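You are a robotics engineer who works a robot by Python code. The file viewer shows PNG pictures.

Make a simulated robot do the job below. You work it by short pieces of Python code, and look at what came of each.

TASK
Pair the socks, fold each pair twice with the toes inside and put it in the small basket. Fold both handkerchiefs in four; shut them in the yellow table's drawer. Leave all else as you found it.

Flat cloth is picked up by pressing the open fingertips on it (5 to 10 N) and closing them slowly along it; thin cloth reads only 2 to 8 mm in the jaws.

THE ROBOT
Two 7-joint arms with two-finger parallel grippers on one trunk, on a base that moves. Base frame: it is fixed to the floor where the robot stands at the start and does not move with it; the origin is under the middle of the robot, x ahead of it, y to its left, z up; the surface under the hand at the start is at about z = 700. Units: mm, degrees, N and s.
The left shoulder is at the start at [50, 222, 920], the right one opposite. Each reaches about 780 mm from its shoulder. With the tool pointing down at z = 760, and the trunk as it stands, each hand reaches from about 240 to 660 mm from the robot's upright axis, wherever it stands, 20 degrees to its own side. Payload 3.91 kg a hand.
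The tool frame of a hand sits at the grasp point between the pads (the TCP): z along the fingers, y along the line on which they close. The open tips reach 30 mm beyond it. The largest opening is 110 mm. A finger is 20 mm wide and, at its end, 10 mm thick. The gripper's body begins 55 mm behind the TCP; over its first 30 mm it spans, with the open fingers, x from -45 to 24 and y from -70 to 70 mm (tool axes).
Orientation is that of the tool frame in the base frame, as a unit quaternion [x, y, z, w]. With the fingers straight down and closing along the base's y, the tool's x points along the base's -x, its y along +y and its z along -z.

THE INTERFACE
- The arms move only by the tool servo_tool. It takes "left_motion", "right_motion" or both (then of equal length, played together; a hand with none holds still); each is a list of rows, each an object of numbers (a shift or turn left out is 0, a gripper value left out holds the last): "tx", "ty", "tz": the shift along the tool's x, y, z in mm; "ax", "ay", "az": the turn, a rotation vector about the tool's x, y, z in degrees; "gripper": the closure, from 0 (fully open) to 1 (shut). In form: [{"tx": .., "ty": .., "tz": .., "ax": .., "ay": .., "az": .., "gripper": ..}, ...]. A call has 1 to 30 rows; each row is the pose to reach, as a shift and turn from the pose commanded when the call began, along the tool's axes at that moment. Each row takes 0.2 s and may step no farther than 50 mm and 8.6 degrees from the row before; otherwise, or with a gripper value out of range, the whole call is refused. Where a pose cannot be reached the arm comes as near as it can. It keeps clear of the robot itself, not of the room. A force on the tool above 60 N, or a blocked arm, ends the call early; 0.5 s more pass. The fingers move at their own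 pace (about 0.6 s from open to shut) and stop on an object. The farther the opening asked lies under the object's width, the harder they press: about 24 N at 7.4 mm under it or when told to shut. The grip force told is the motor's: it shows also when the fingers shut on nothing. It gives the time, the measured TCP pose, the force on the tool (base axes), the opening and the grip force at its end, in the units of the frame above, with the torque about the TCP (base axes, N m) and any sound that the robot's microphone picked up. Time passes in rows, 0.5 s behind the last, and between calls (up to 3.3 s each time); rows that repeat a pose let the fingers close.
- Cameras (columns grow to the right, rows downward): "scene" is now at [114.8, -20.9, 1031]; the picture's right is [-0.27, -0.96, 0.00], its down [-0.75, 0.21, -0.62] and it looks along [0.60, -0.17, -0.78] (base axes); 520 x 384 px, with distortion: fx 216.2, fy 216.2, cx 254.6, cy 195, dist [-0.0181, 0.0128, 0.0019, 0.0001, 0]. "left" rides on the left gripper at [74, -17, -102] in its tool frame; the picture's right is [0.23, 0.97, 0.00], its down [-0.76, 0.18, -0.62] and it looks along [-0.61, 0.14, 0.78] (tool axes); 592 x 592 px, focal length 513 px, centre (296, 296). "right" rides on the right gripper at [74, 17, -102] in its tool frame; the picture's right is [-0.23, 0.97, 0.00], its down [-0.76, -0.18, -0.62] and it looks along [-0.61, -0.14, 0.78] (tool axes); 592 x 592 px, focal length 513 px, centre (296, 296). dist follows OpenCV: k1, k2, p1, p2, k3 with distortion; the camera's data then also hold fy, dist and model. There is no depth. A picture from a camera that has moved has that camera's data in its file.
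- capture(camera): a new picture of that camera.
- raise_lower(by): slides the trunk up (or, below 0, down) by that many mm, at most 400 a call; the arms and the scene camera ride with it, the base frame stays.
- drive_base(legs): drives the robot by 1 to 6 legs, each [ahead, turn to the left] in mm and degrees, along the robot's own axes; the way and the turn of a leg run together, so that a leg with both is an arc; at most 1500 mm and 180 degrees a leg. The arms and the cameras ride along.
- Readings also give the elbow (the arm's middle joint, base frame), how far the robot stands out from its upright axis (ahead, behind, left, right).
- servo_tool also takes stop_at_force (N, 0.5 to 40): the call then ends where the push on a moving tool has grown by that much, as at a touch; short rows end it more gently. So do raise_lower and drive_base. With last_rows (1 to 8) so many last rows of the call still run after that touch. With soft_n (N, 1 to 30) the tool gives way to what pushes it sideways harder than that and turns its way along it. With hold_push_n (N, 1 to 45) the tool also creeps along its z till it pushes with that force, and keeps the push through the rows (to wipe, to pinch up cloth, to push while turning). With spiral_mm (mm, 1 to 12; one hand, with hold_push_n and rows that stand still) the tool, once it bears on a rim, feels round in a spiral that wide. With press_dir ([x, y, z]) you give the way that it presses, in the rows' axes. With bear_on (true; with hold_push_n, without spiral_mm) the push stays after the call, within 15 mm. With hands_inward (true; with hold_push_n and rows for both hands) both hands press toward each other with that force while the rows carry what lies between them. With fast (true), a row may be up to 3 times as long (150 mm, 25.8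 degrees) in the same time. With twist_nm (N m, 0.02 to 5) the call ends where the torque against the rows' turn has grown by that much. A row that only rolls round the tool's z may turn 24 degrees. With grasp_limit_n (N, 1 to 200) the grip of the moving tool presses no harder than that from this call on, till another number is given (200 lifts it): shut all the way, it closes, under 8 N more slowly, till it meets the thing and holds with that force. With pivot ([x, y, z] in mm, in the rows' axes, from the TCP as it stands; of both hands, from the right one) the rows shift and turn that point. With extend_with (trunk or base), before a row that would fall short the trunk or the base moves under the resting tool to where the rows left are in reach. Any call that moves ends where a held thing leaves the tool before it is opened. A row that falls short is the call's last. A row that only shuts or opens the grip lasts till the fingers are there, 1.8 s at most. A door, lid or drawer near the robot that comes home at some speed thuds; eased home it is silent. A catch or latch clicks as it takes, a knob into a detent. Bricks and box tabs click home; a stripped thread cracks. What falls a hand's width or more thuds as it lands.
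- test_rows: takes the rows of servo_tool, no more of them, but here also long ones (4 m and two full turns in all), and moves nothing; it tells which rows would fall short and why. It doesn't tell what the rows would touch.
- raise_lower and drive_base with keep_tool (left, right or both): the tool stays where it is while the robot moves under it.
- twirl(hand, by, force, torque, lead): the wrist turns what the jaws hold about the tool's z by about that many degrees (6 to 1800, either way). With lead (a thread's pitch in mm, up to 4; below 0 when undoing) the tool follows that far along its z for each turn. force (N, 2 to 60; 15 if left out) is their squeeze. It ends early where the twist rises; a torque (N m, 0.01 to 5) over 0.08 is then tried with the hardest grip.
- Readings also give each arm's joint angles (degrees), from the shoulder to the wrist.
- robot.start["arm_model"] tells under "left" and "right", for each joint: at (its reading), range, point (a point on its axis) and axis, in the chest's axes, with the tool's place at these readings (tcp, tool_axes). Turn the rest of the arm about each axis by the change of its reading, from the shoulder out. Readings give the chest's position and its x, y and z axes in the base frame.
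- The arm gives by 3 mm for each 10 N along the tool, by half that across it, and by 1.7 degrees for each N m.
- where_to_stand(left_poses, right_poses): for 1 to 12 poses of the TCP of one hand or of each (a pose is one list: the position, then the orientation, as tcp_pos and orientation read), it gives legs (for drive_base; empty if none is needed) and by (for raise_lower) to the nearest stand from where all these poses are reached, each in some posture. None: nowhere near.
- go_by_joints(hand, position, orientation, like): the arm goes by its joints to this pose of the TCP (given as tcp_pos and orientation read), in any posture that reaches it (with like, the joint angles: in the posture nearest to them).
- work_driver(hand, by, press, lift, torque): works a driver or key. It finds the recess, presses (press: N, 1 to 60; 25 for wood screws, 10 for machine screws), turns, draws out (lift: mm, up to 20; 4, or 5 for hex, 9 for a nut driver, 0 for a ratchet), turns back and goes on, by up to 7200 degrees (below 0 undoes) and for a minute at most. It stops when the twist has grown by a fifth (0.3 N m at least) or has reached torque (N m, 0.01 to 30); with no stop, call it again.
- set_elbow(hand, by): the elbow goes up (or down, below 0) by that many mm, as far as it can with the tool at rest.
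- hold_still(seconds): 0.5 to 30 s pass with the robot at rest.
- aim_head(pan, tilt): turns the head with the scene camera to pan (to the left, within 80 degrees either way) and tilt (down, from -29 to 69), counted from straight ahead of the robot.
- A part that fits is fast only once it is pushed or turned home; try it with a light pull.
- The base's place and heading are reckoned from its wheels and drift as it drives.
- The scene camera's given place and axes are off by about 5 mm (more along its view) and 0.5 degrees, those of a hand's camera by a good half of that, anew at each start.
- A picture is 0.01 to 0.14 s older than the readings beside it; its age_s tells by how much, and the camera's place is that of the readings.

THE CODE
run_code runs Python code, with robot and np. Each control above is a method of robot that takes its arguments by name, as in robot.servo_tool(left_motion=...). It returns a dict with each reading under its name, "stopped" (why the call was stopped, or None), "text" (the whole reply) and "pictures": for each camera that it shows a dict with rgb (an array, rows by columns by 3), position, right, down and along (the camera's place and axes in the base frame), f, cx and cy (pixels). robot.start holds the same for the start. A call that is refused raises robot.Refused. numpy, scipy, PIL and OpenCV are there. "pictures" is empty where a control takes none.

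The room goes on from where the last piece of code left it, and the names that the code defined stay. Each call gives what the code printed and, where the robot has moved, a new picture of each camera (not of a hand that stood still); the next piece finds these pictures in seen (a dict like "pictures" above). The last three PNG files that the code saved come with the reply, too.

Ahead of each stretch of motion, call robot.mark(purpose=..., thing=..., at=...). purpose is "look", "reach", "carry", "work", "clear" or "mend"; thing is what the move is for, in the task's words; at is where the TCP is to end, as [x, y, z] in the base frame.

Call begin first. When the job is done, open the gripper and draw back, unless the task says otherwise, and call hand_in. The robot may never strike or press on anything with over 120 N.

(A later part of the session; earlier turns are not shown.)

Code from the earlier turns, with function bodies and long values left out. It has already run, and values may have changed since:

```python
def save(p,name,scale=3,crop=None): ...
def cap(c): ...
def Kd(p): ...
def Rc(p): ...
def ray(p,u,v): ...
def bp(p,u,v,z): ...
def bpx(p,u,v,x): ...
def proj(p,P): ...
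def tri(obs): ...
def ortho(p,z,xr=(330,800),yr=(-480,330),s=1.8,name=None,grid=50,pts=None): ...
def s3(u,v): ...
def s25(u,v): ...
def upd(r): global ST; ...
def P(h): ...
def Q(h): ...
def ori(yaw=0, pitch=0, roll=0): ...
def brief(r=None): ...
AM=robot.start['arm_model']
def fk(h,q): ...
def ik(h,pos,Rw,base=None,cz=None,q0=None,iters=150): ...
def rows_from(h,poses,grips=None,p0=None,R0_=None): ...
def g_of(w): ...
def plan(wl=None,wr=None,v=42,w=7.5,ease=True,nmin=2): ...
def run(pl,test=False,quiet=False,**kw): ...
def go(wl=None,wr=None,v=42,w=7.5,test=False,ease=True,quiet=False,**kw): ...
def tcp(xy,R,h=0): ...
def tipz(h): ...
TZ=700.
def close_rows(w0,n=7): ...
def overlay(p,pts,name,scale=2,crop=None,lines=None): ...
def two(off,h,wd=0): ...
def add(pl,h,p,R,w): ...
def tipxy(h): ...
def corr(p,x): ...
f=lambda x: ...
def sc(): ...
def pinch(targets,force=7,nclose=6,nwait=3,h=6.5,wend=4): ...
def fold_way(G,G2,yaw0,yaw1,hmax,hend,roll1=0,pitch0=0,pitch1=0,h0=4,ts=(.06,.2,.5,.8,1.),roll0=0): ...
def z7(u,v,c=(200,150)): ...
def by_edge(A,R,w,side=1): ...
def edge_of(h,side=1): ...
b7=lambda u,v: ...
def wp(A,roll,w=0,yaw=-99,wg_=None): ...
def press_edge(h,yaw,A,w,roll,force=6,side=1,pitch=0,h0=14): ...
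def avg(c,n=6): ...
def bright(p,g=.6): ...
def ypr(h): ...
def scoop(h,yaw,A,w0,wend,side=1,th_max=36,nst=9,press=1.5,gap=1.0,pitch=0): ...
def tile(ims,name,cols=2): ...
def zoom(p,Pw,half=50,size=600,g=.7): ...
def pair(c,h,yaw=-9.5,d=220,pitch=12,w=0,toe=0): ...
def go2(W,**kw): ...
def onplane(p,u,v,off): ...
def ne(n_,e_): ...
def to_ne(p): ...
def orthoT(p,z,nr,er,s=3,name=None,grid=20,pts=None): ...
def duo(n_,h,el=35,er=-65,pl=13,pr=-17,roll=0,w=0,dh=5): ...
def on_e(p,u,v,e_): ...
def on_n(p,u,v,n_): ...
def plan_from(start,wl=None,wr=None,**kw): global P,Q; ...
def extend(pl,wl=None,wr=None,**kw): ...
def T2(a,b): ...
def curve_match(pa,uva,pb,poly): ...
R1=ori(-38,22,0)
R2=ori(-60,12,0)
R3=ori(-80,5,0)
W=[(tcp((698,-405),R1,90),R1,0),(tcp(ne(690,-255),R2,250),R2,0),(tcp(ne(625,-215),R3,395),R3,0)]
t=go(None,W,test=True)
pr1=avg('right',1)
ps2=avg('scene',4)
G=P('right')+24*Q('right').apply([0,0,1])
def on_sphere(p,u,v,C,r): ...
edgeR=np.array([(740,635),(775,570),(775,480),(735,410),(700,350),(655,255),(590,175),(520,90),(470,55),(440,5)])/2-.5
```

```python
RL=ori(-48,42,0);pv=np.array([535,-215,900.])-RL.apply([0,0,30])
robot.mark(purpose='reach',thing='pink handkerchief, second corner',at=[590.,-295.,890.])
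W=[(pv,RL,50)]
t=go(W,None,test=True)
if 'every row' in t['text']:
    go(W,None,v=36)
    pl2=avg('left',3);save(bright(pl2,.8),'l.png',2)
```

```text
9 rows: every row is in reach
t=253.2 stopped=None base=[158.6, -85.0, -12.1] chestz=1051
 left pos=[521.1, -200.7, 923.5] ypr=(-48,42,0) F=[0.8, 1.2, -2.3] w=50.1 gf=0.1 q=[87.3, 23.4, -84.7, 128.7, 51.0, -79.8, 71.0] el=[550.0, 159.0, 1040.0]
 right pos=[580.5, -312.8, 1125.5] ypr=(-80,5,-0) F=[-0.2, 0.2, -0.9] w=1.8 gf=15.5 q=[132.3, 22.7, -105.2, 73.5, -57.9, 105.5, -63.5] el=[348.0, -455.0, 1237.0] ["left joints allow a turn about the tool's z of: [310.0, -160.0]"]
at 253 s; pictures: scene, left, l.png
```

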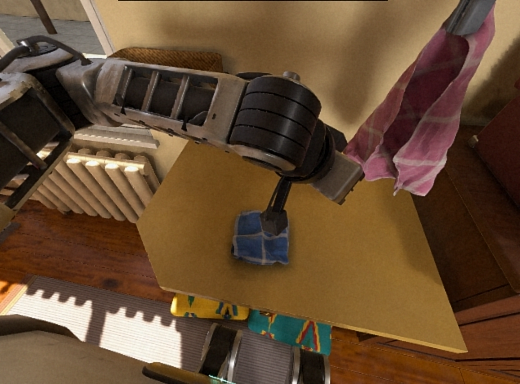

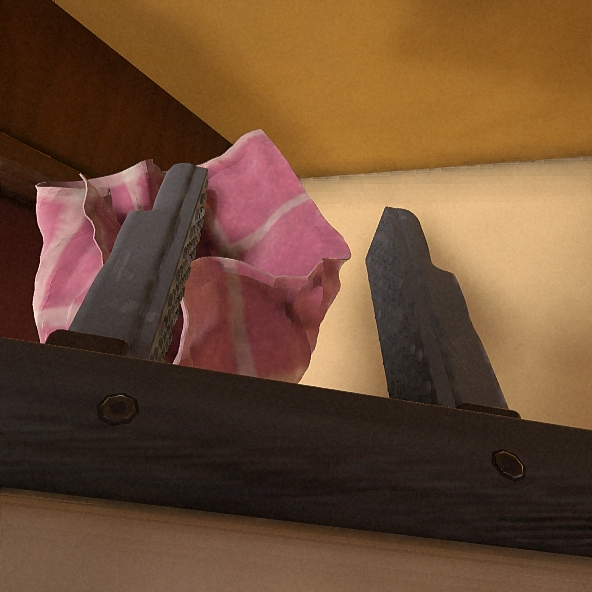

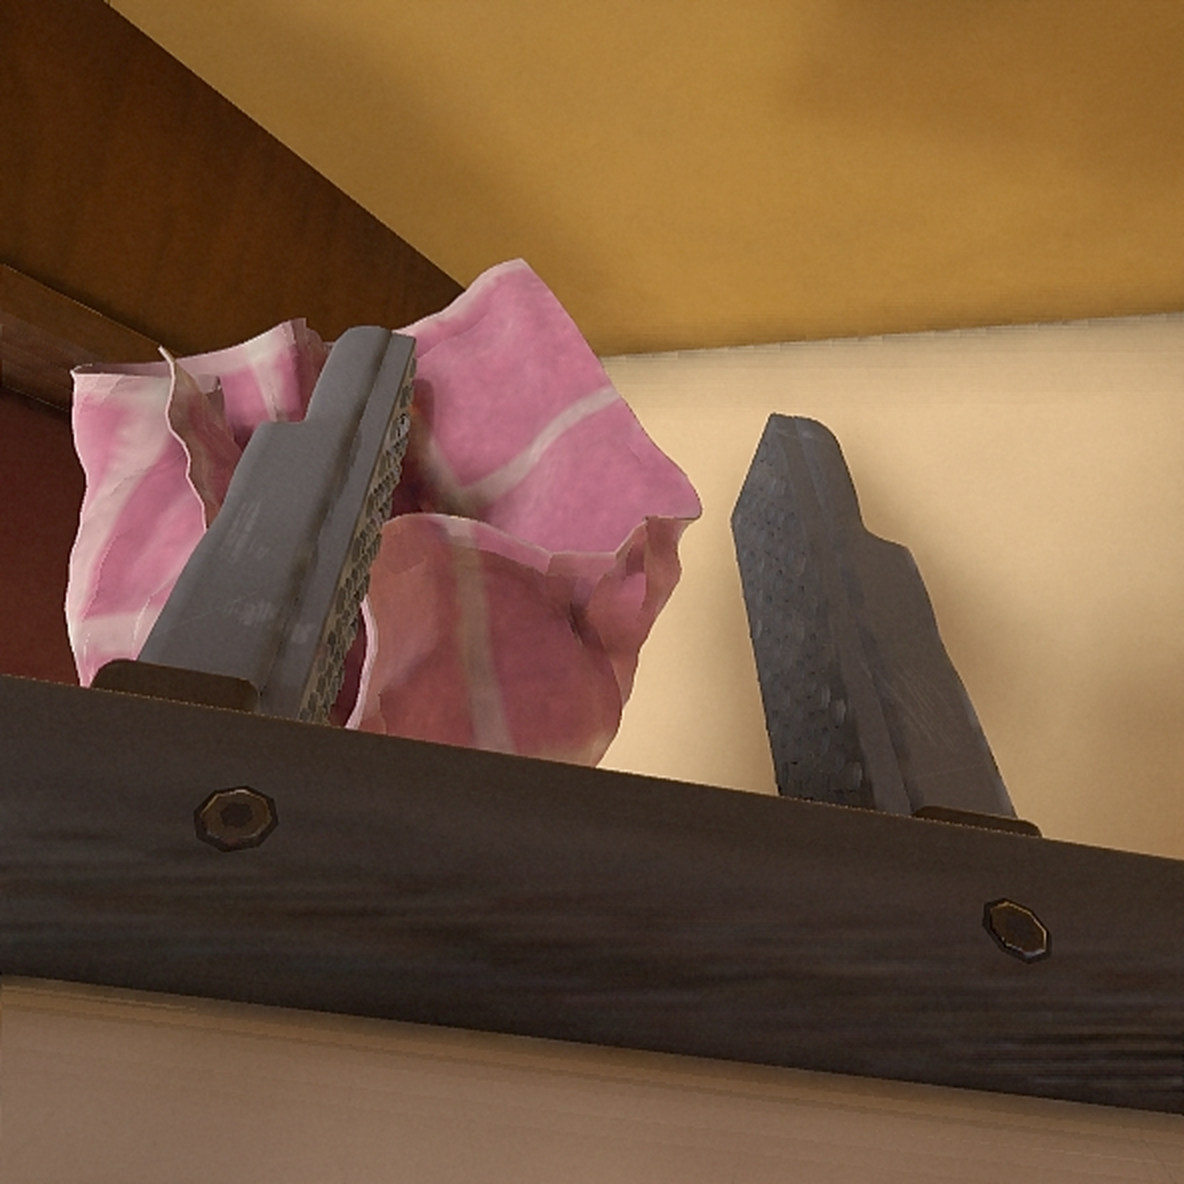

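```python
ps3=avg('scene',4);pl2=avg('left',4)
def epi(pa,uv,pb,d=(60,420)):
    w=ray(pa,*uv);w=w/np.linalg.norm(w);o=np.array(pa['position'],float);return [o+w*t for t in np.linspace(*d,20)]
pts=[(190,260),(232,259),(276,276),(322,259),(351,257),(183,298),(175,362),(261,130),(80,173)]
overlay(bright(ps3,.8),[],'s.png',8,(330,90,450,210),lines=[epi(pl2,uv,ps3,(150,400)) for uv in pts[:3]+pts[5:7]])
save(bright(pl2,.7),'l.png',5,(140,220,370,400))
print(tri([(pl2,232,259),(ps3,228/5+319.5,820/5-.5)]))
print(tri([(pl2,351,257),(ps3,342,153.5)]))
print(tri([(pl2,80,173),(ps3,394,196)]))
```

```text
(array([ 576.7026105 , -286.58402746,  899.55449861]), [array([-1.6, -1.2]), array([-0.3, -0.4])])
(array([ 623.07318759, -258.31004099,  885.10476103]), [array([-5.9, -2.9]), array([-1.2, -1. ])])
(array([ 522.47187243, -329.71828919,  875.74866481]), [array([-1.9, -2. ]), array([-0.1, -0.6])])
at 253 s; pictures: s.png, l.png
```

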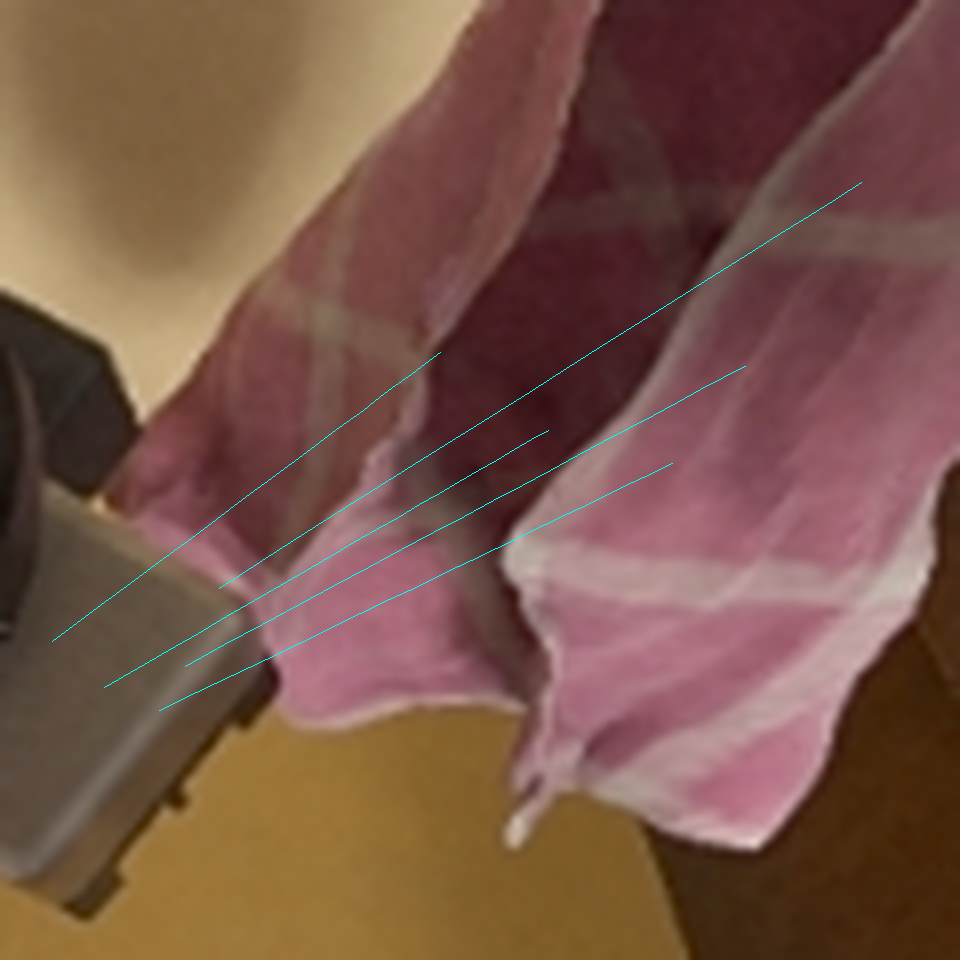

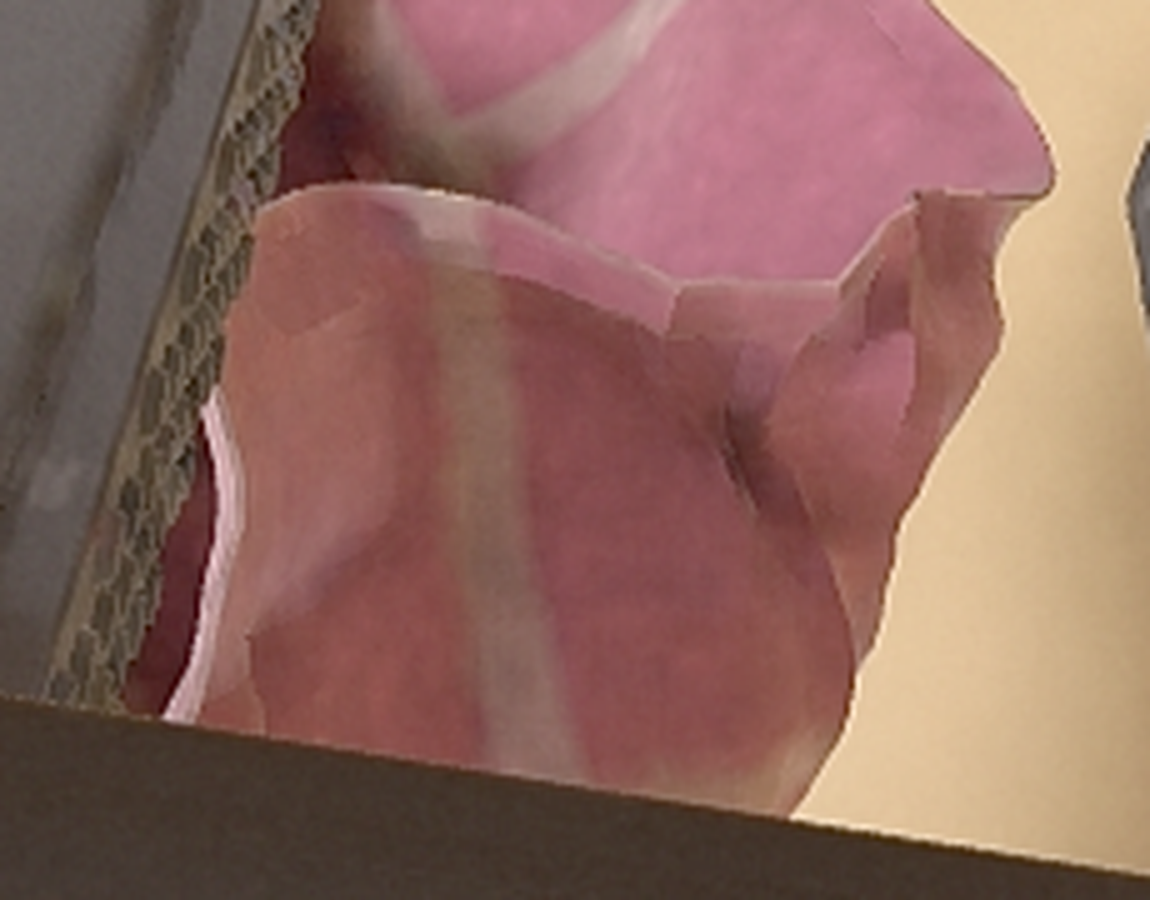

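```python
S_=np.array([576.7,-286.6,899.5])
print('stripe end in tool',Q('left').inv().apply(S_-(P('left')+Q('left').apply([0,0,30]))).round(0))
RL=ori(-44,46,0);tip=np.array([531,-256,906.]);pv=tip-RL.apply([0,0,30])
print('in new tool',RL.inv().apply(S_-tip).round(0), ik('left',pv,RL))
go([(pv,RL,56)],None,v=24)
pl3=avg('left',4);save(bright(pl3,.75),'l.png',2)
```

```text
stripe end in tool [-59. -16.  56.]
in new tool [-33.  10.  43.] (array([ 87.,  13., -86., 123.,  45., -84.,  79.]), 0.1, 0.0, array([ 552.,  108., 1039.]))
t=254.5 stopped=None base=[158.6, -85.0, -12.1] chestz=1051
 left pos=[515.2, -240.6, 926.0] ypr=(-44,46,0) F=[-1.3, 0.8, -1.4] w=56.2 gf=0.0 q=[86.7, 13.8, -85.9, 123.7, 44.3, -84.5, 78.3] el=[552.0, 109.0, 1036.0]
 right pos=[580.5, -312.8, 1125.4] ypr=(-80,5,-0) F=[0.2, 0.2, -1.2] w=1.8 gf=15.6 q=[132.3, 22.7, -105.3, 73.6, -57.9, 105.4, -63.5] el=[348.0, -454.0, 1237.0] ["left joints allow a turn about the tool's z of: [240.0, -150.0]"]
at 254 s; pictures: scene, left, l.png
```

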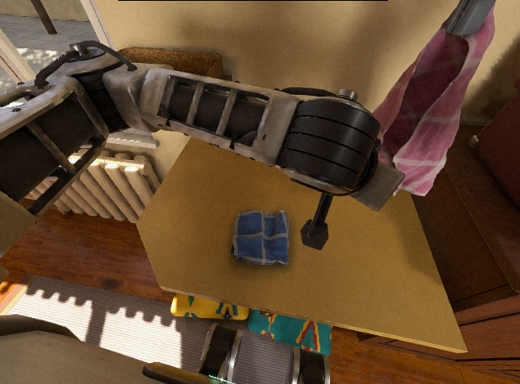

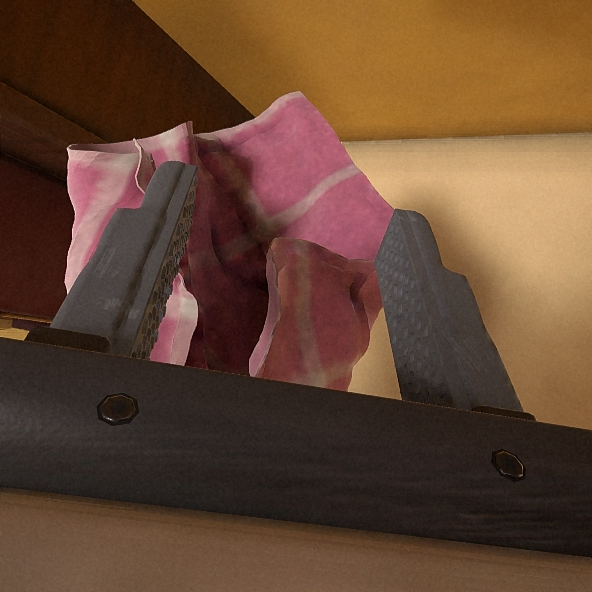

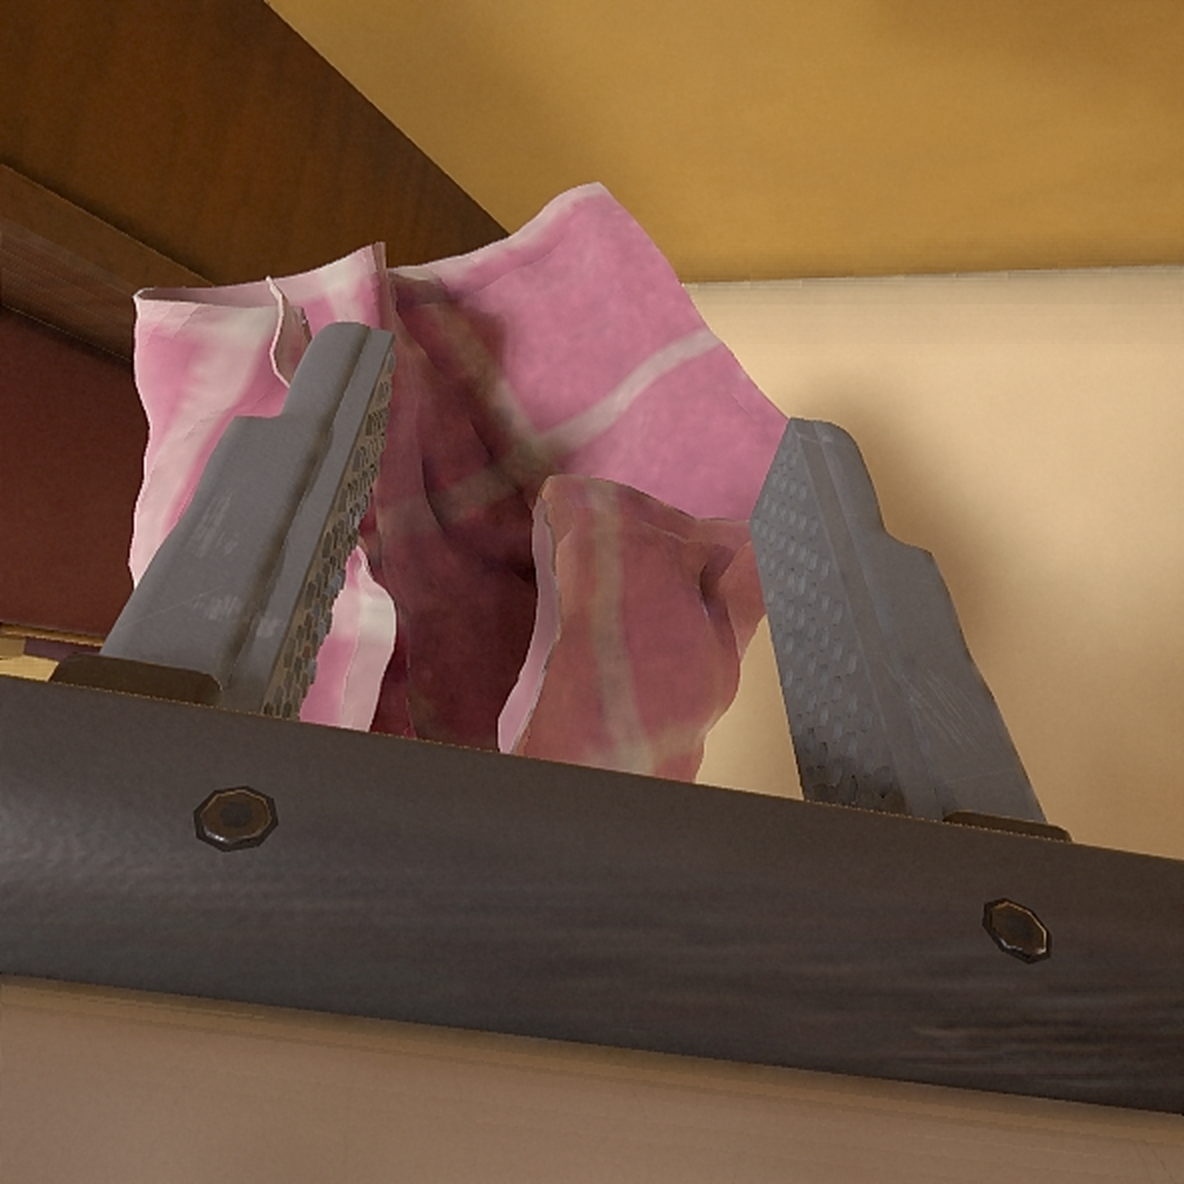

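```python
pl3=avg('left',8)
save(bright(pl3,.65),'l.png',6,(225,215,395,395))
print('stripe end',tri([(pl2,230,258),(pl3,298,239)]))
print('dimple',tri([(pl2,287,310),(pl3,353,299)]))
print('B',tri([(pl2,261,130),(pl3,299,91)]))
print('near corner',tri([(pl2,80,173),(pl3,134,138)]))
for uv in ((272,240),(268,255),(270,300),(262,335),(250,368)):
    w=ray(pl3,*uv);w/=np.linalg.norm(w);o=np.array(pl3['position'])
    print(uv,[( (o+w*t).round(0).tolist(), proj(pl2,o+w*t)[0].round(0).tolist(), ((proj(ps3,o+w*t)[0]+.5-[330,90])*8).round(0).tolist()) for t in (170,190,210,230)])
```

```text
stripe end (array([ 578.69644098, -289.00852685,  899.13778525]), [array([-0.1,  0.3]), array([ 0.1, -0.4])])
dimple (array([ 607.30866786, -275.65824131,  917.1513018 ]), [array([-0.4,  1.7]), array([ 0.5, -1.8])])
B (array([ 650.18795084, -360.48773412,  784.36674919]), [array([-0. , -0.4]), array([-0. ,  0.4])])
near corner (array([ 524.63765975, -332.30011017,  875.43827926]), [array([-0.1,  0.2]), array([ 0. , -0.3])])
(272, 240) [([543.0, -273.0, 910.0], [187.0, 257.0], [284.0, 660.0]), ([558.0, -285.0, 905.0], [198.0, 259.0], [313.0, 626.0]), ([573.0, -298.0, 901.0], [207.0, 260.0], [341.0, 595.0]), ([588.0, -310.0, 897.0], [214.0, 262.0], [367.0, 566.0])]
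(268, 255) [([543.0, -274.0, 915.0], [184.0, 270.0], [297.0, 641.0]), ([558.0, -286.0, 911.0], [194.0, 272.0], [328.0, 606.0]), ([574.0, -299.0, 908.0], [203.0, 274.0], [357.0, 573.0]), ([589.0, -311.0, 904.0], [211.0, 275.0], [384.0, 541.0])]
(270, 300) [([547.0, -273.0, 929.0], [186.0, 310.0], [315.0, 576.0]), ([562.0, -285.0, 927.0], [197.0, 313.0], [348.0, 535.0]), ([578.0, -297.0, 925.0], [206.0, 315.0], [379.0, 496.0]), ([594.0, -310.0, 923.0], [213.0, 316.0], [408.0, 459.0])]
(262, 335) [([547.0, -273.0, 941.0], [178.0, 341.0], [344.0, 530.0]), ([563.0, -286.0, 940.0], [189.0, 344.0], [381.0, 484.0]), ([578.0, -299.0, 940.0], [198.0, 347.0], [415.0, 440.0]), ([594.0, -311.0, 939.0], [206.0, 349.0], [448.0, 398.0])]
(250, 368) [([546.0, -275.0, 952.0], [167.0, 371.0], [379.0, 489.0]), ([561.0, -288.0, 953.0], [178.0, 374.0], [420.0, 438.0]), ([576.0, -300.0, 954.0], [187.0, 377.0], [459.0, 389.0]), ([592.0, -313.0, 955.0], [194.0, 380.0], [496.0, 342.0])]
at 254 s; pictures: l.png
```

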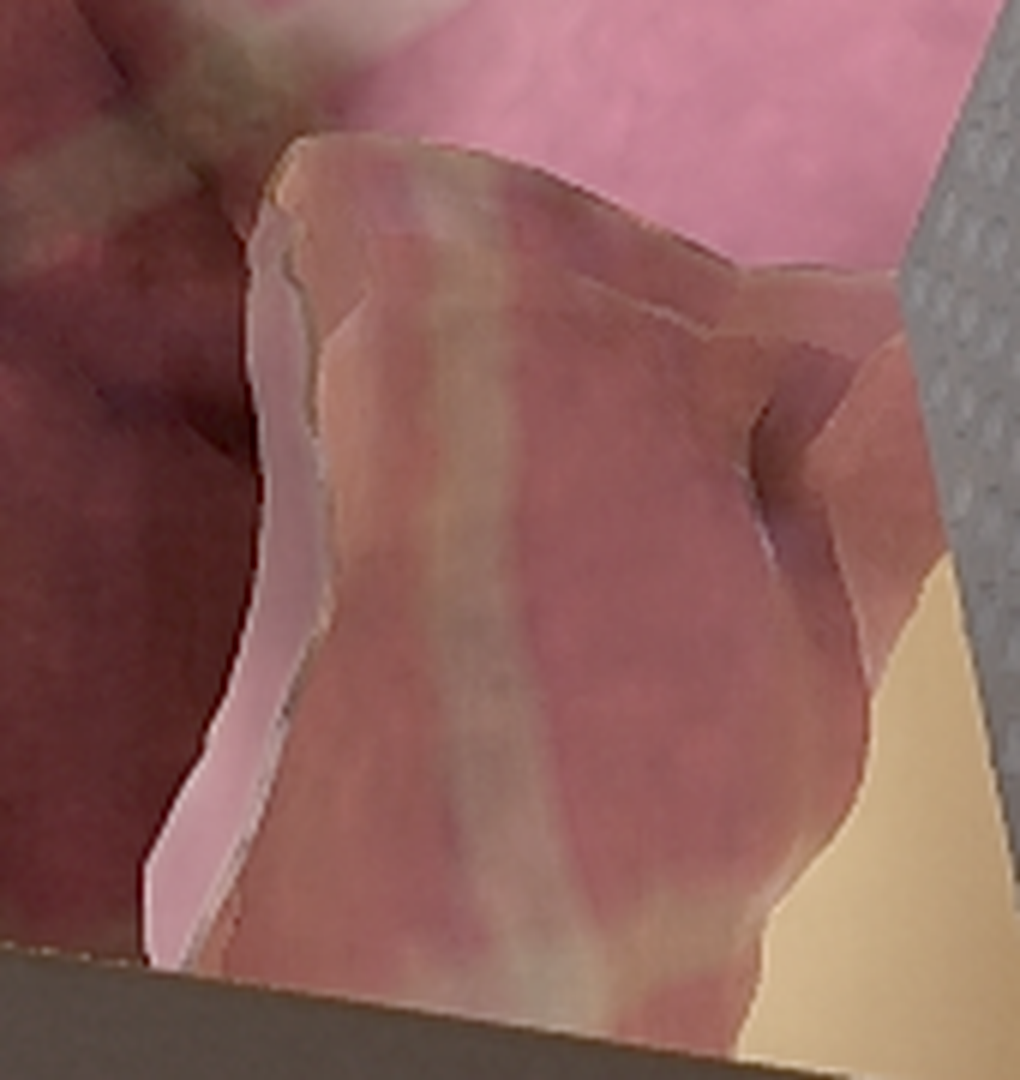

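```python
w=ray(pl3,271,249);w/=np.linalg.norm(w);C2=np.array(pl3['position'])+w*163;print(C2.round(1))
RL=Q('left');xL,yL,zL=RL.apply(np.eye(3))
T=C2-12*xL+12*zL+1*yL
pl={'left':([],[])}
add(pl,'left',(P('left')+T-30*zL)/2,RL,42);add(pl,'left',T-31*zL,RL,36);add(pl,'left',T-30*zL,RL,36)
run(pl)
pl4=avg('left',4);save(bright(pl4,.7),'l.png',2)
```

```text
[ 538.1 -268.6  913.9]
t=255.3 stopped=None base=[158.6, -85.0, -12.1] chestz=1051
 left pos=[535.8, -264.7, 935.3] ypr=(-44,46,-0) F=[-0.2, 1.5, -1.2] w=36.2 gf=0.1 q=[87.5, 10.8, -84.6, 116.2, 45.9, -82.4, 74.7] el=[551.0, 93.0, 1040.0]
 right pos=[580.5, -312.9, 1125.4] ypr=(-80,5,-0) F=[0.4, -0.1, -1.2] w=1.8 gf=15.7 q=[132.3, 22.7, -105.3, 73.6, -57.9, 105.4, -63.5] el=[348.0, -455.0, 1237.0] ["left joints allow a turn about the tool's z of: [250.0, -160.0]"]
at 255 s; pictures: scene, left, l.png
```

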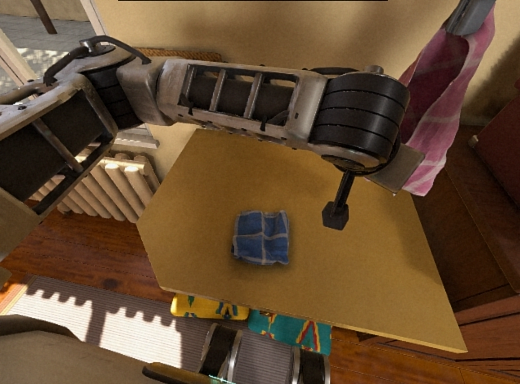

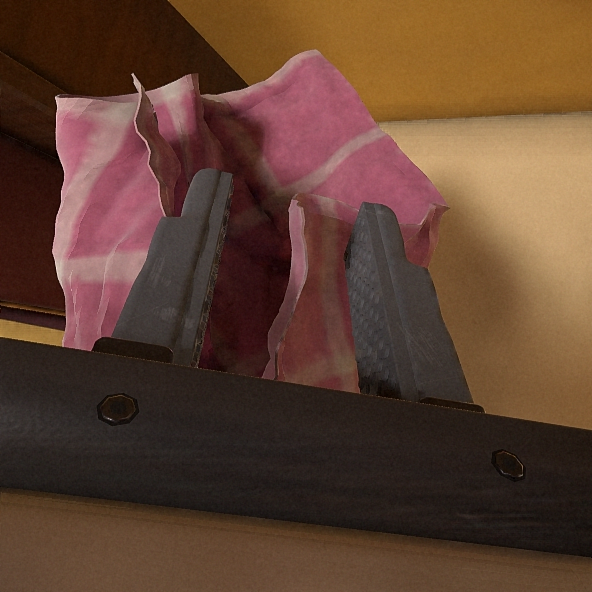

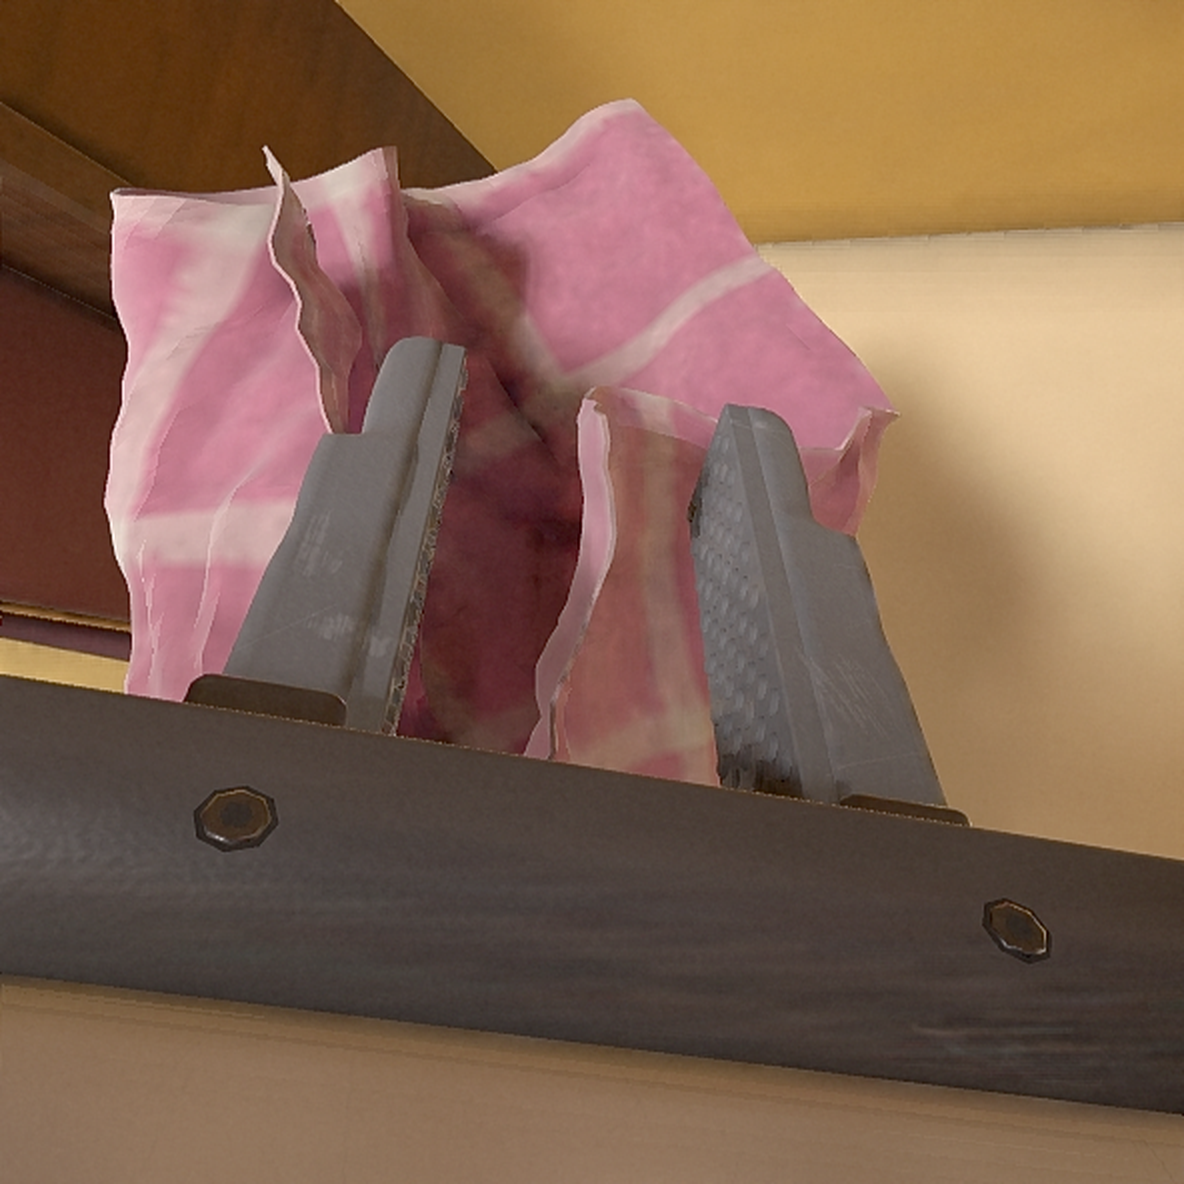

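```python
tipc=P('left')+Q('left').apply([0,0,30])
for a,b in (((271,249),(297,201)),((276,237),(298,194)),((298,239),(330,200)),((279,318),(307,265))):
    X,res=tri([(pl3,*a),(pl4,*b)]);print(X.round(1),Q('left').inv().apply(X-tipc).round(1),res)
print(proj(pl4,C2))
save(bright(pl4,.65),'l.png',6,(240,170,410,340))
```

```text
[ 552.6 -280.7  910.2] [1.9 0.  4.1] [array([-0.2, -0.2]), array([0.3, 0.2])]
[ 573.2 -296.3  899.9] [-8.6  3.  29.7] [array([-0.3, -0.2]), array([0.5, 0.3])]
[ 574.8 -285.   901.1] [-4.8 12.2 24.1] [array([2. , 1.8]), array([-2.2, -2.2])]
[ 526.5 -253.8  935.6] [  9.7   1.5 -40.5] [array([-4.5, -2.8]), array([5.8, 3.5])]
[[302.03403762 194.59602349]]
at 255 s; pictures: l.png
```

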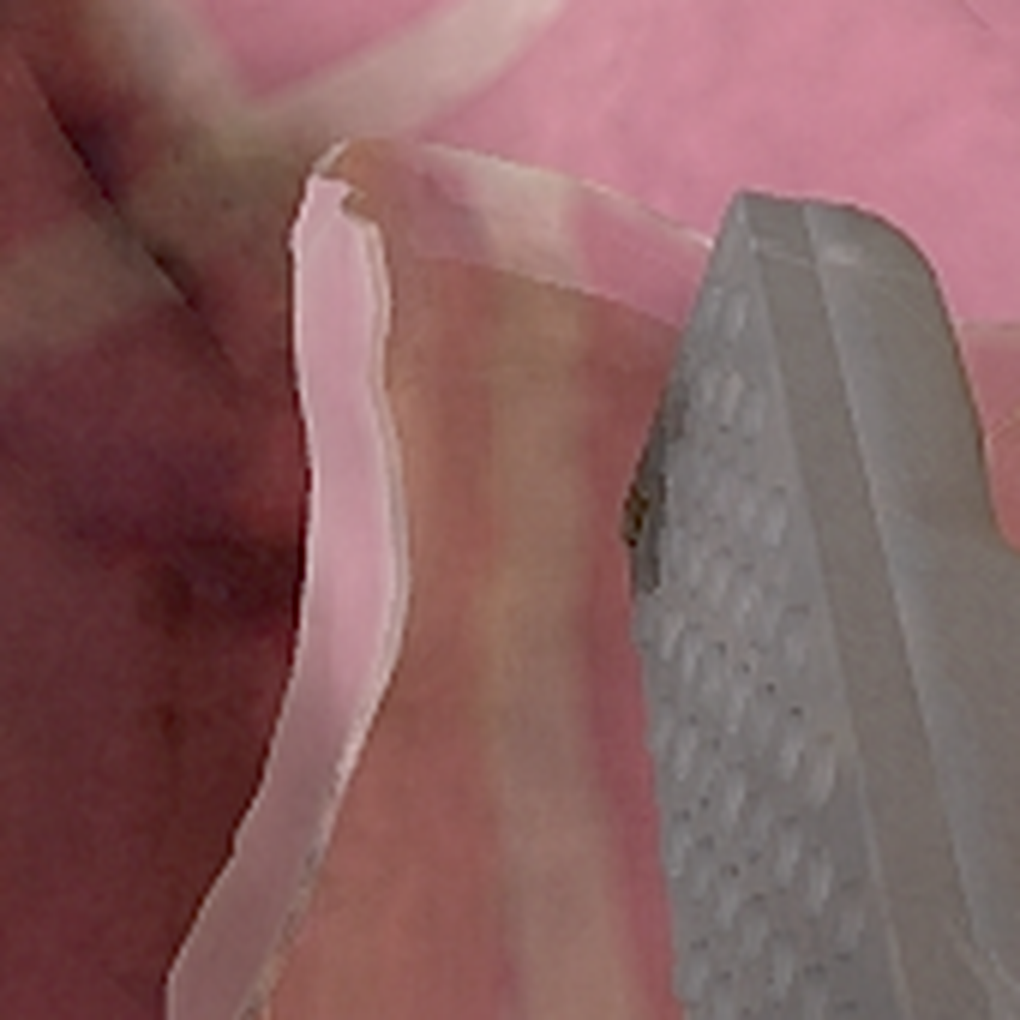

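```python
RL=Q('left');xL,yL,zL=RL.apply(np.eye(3));p0=P('left')+(-6*xL+12*zL+1.5*yL)
pl={'left':([],[])}
add(pl,'left',p0-2*zL,RL,30)
for i,w in enumerate((22,12,0,0,0)): add(pl,'left',p0+zL*.1*i,RL,w)
run(pl)
pl5=avg('left',4);save(bright(pl5,.7),'l.png',2)
```

```text
t=256.9 stopped=None base=[158.6, -85.0, -12.1] chestz=1053
 left pos=[546.1, -272.8, 930.5] ypr=(-44,46,0) F=[0.9, 1.2, -2.6] w=1.8 gf=24.0 q=[87.1, 10.2, -85.7, 113.3, 45.2, -80.1, 73.5] el=[551.0, 90.0, 1040.0]
 right pos=[580.5, -313.0, 1125.3] ypr=(-80,5,-0) F=[0.2, -0.1, -0.5] w=1.8 gf=15.3 q=[132.2, 22.9, -105.3, 73.9, -58.0, 105.2, -63.3] el=[348.0, -455.0, 1238.0] ["left joints allow a turn about the tool's z of: [240.0, -160.0]"]
at 257 s; pictures: scene, left, l.png
```

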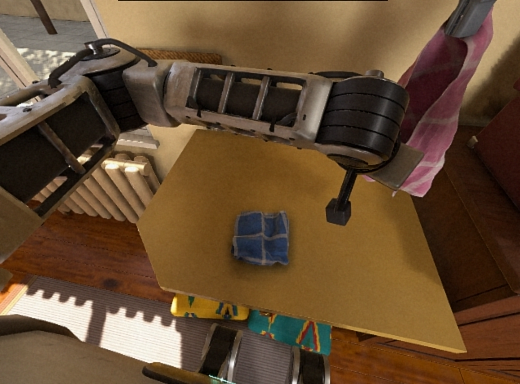

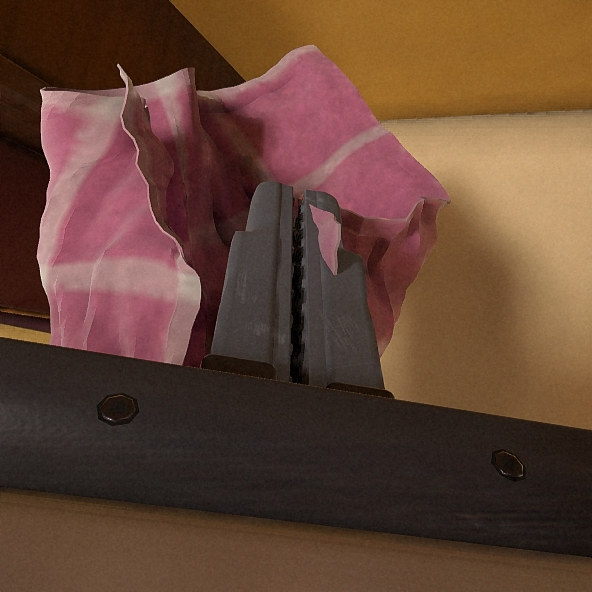

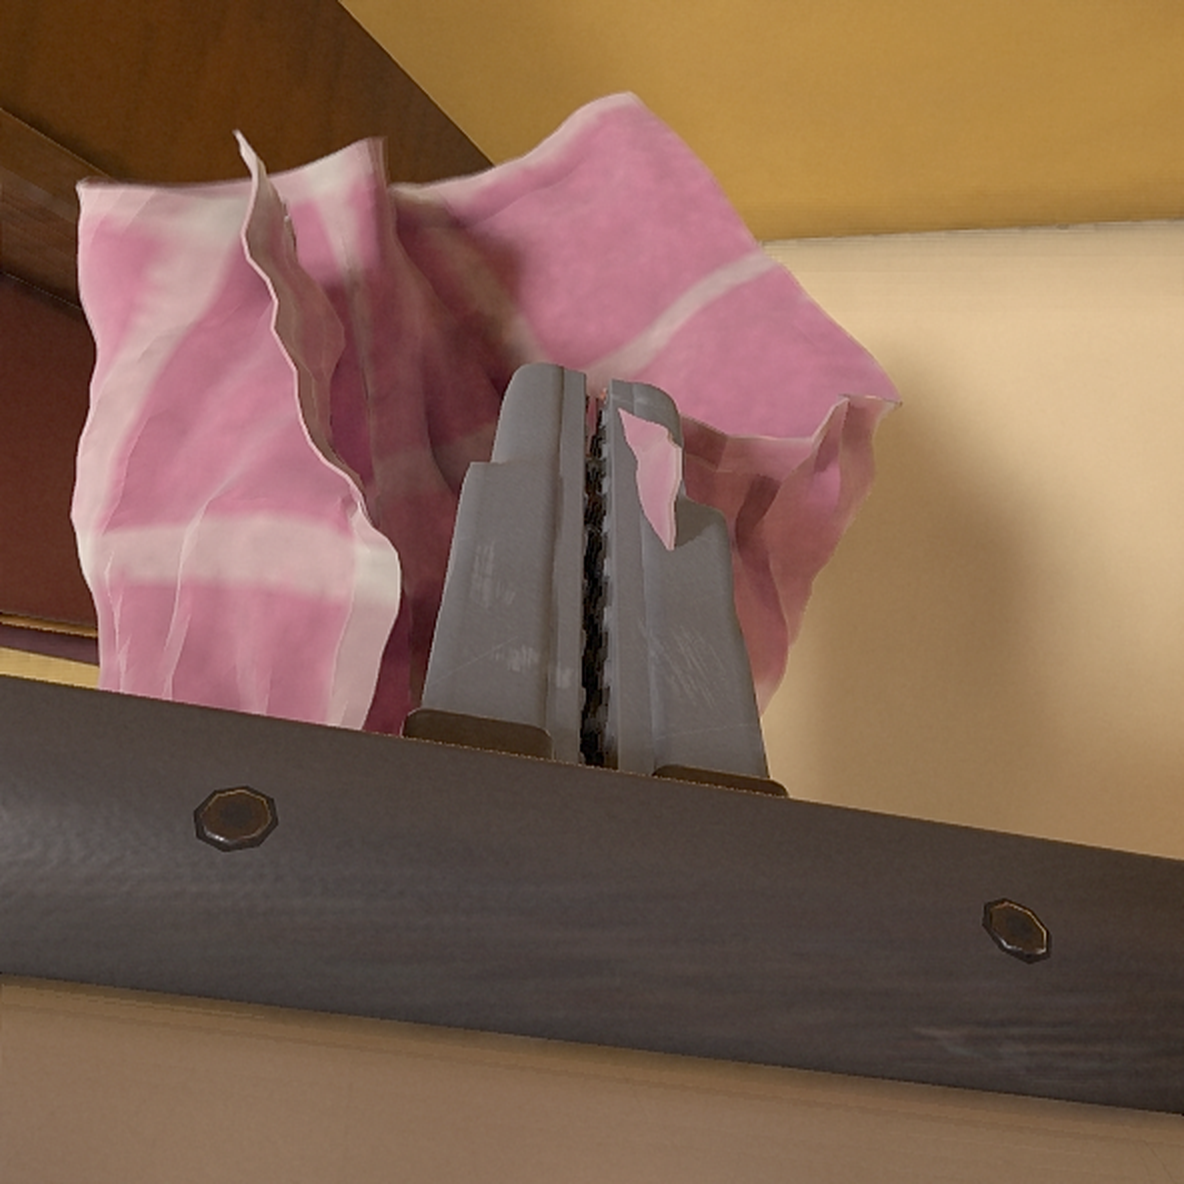

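```python
def Lp(n_,e_,h,yaw=-189.5,pit=0,lean=0,w=0):
    R=ori(yaw,pit,lean);return (np.r_[ne(n_,e_),TZ+h]-R.apply([0,0,30]),R,w)
def Rp(n_,e_,h,yaw=-9.5,pit=0,lean=0,w=0):
    R=ori(yaw,pit,-lean);return (np.r_[ne(n_,e_),TZ+h]-R.apply([0,0,30]),R,w)
WL=[Lp(650,-120,250,-90,35),Lp(668,-85,272,-140,16,8),Lp(652,-70,275,-189.5,0,10)]
WR=[Rp(600,-205,385,-72,5),Rp(525,-165,335,-48,0),Rp(457,-70,275,-9.5,0,0)]
go(WL,WR,test=True)
qL=None;qR=None
for a,b in zip(WL,WR):
    x=ik('left',a[0],a[1],q0=qL);y=ik('right',b[0],b[1],q0=qR);qL=x[0];qR=y[0];print(x,y)
WL2=[Lp(660,-110,205,lean=12),Lp(660,-240,100,lean=22),Lp(660,-150,5,lean=40)]
WR2=[Rp(440,-110,205,lean=6),Rp(440,-240,100,lean=12),Rp(440,-150,5,lean=40)]
go(WL+WL2,WR+WR2,test=True)
for a,b in zip(WL2,WR2):
    x=ik('left',a[0],a[1],q0=qL);y=ik('right',b[0],b[1],q0=qR);qL=x[0];qR=y[0];print(x,y)
print(AM['left']['range'],AM['right']['range'])
```

```text
22 rows: every row is in reach
(array([ 92.,  26., -78.,  92.,  99., -68., -12.]), 0.2, 0.0, array([ 548.,  173., 1068.])) (array([ 133.,   26., -104.,   83.,  -58.,  103.,  -65.]), 0.0, 0.0, array([ 339., -466., 1237.]))
(array([ 98.,  15., -78.,  69., 105., -93., -69.]), 0.0, 0.0, array([ 549.,  117., 1100.])) (array([130.,  31., -98., 104., -54.,  95., -72.]), 0.1, 0.0, array([ 334., -489., 1220.]))
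(array([ 100.,   16.,  -77.,   77.,  100.,  -98., -114.]), 0.0, 0.1, array([ 548.,  122., 1107.])) (array([123.,  16., -92., 113., -58.,  85., -88.]), 0.0, 0.0, array([ 387., -428., 1210.]))
32 rows: every row is in reach
(array([  93.,   11.,  -81.,   75.,   95.,  -89., -113.]), 0.1, 0.0, array([ 551.,   98., 1070.])) (array([ 119.,   18., -100.,  124.,  -66.,   81.,  -82.]), 0.0, 0.0, array([ 393., -438., 1192.]))
(array([  81.,   -7.,  -84.,   55.,   88.,  -70., -117.]), 0.2, 0.0, array([ 525.,    7., 1007.])) (array([ 112.,   37., -121.,  138.,  -90.,   77.,  -86.]), 0.2, 0.0, array([ 356., -523., 1135.]))
(array([  62.,   17.,  -81.,   73.,   91.,  -51., -134.]), 0.1, 0.0, array([520., 137., 919.])) (array([  91.,  -10., -127.,  102.,  -84.,   91.,  -73.]), 0.0, 0.0, array([ 459., -309., 1048.]))
[[-66.0, 170.0], [-23.0, 147.0], [-147.0, 147.0], [2.0, 144.0], [-164.0, 164.0], [-115.0, 115.0], [-172.0, 172.0]] [[-66.0, 170.0], [-23.0, 147.0], [-147.0, 147.0], [2.0, 144.0], [-164.0, 164.0], [-115.0, 115.0], [-172.0, 172.0]]
at 257 s; pictures: scene
```

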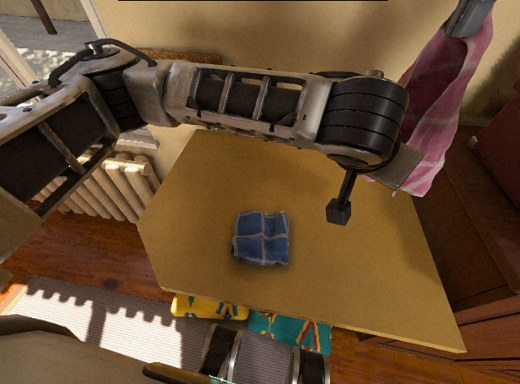

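```python
WL=[Lp(650,-130,255,-90,35),Lp(668,-100,282,-140,16,8),Lp(652,-90,290,-189.5,0,10)]
WR=[Rp(600,-205,390,-72,5),Rp(525,-170,345,-48,0),Rp(452,-90,290,-9.5,0,0)]
robot.mark(purpose='work',thing='pink handkerchief, spread by two corners',at=[float(a) for a in WL[-1][0]])
go(WL,WR,v=34,w=8)
save(bright(avg('scene',3),.8),'s.png',2)
```

```text
t=262.0 stopped=None base=[158.6, -85.0, -12.1] chestz=1053
 left pos=[629.2, -191.4, 1019.6] ypr=(170,-0,10) F=[-0.8, 0.9, -0.7] w=1.8 gf=24.0 q=[99.6, 11.5, -74.0, 72.8, 98.1, -100.4, -113.3] el=[547.0, 98.0, 1108.0]
 right pos=[431.5, -162.2, 1019.8] ypr=(-10,0,0) F=[2.8, -0.1, -0.4] w=1.8 gf=15.8 q=[124.3, 20.0, -90.3, 115.2, -56.0, 86.7, -88.0] el=[375.1, -446.0, 1215.0] ["left joints allow a turn about the tool's z of: [50.0, -290.0]", "right joints allow a turn about the tool's z of: [300.0, -90.0]"]
at 262 s; pictures: scene, right, left, s.png
```

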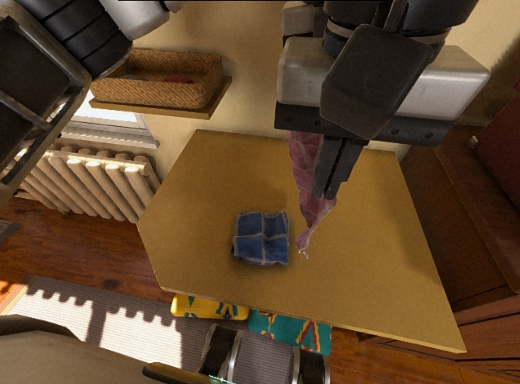

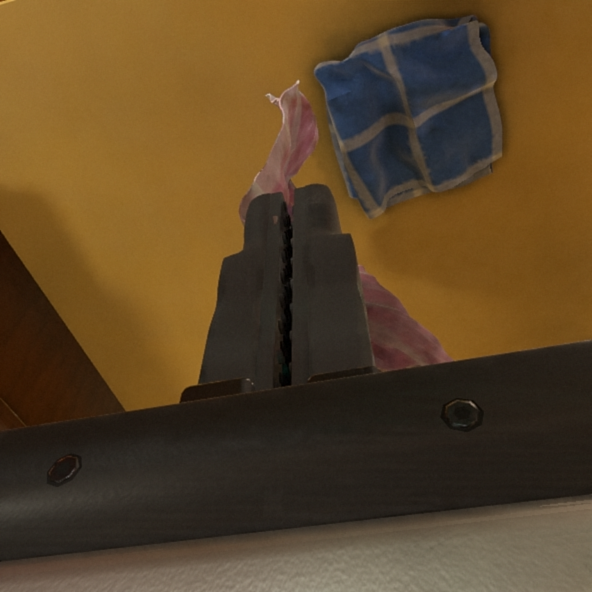

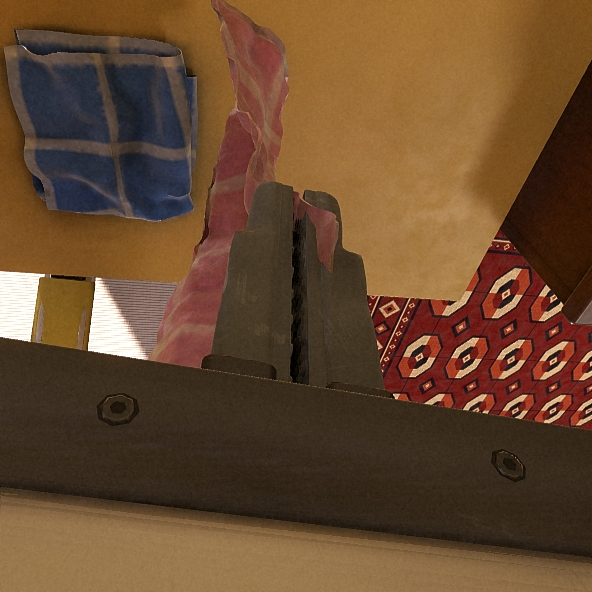

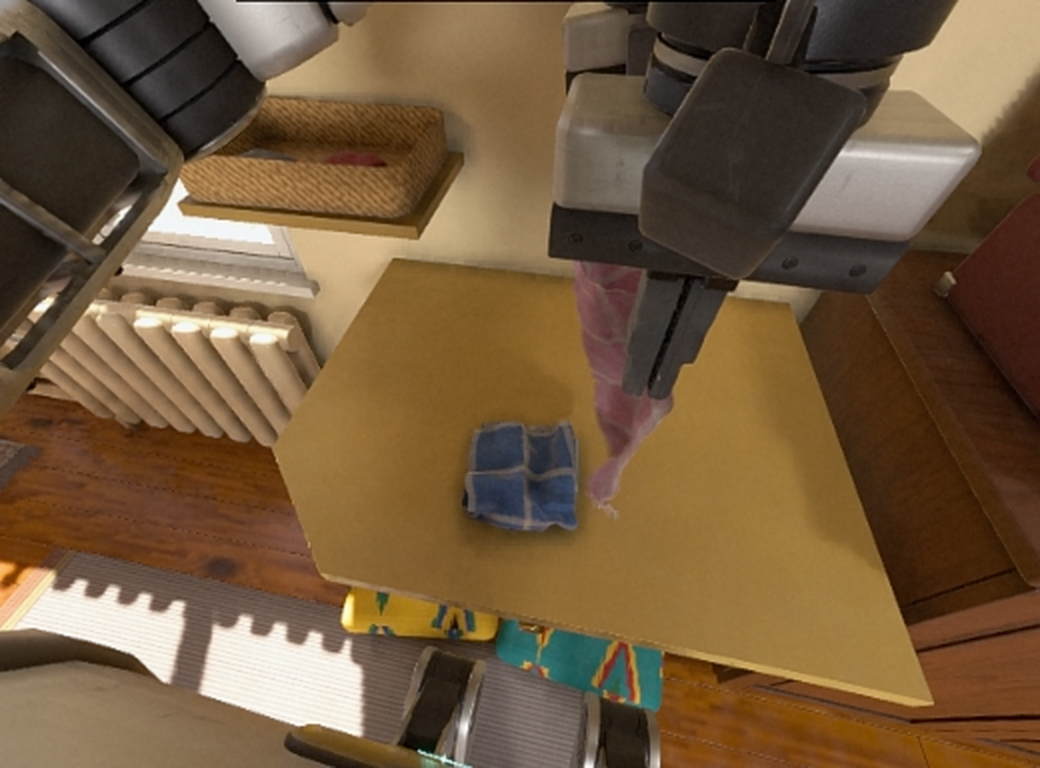

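```python
pl_=avg('left',3);pr_=avg('right',3);ps=avg('scene',4)
save(bright(ps,.8),'s.png',7,(260,125,370,275));save(bright(pr_,.8),'r.png',4,(210,50,470,380));save(bright(pl_,.8),'l.png',3,(130,0,380,380))
X,res=tri([(pr_,267,95),(ps,308.5,258)]);print(to_ne(X[:2]).round(0),X[2]-TZ,res)
X,res=tri([(pr_,298,81),(ps,297,252)]);print(to_ne(X[:2]).round(0),X[2]-TZ,res)
```

```text
[ 483. -118.] 59.85432943691774 [array([-2., -0.]), array([-0.7, -0.3])]
[466. -91.] 110.66297120175534 [array([0.2, 0. ]), array([0.1, 0. ])]
at 263 s; pictures: s.png, r.png, l.png
```

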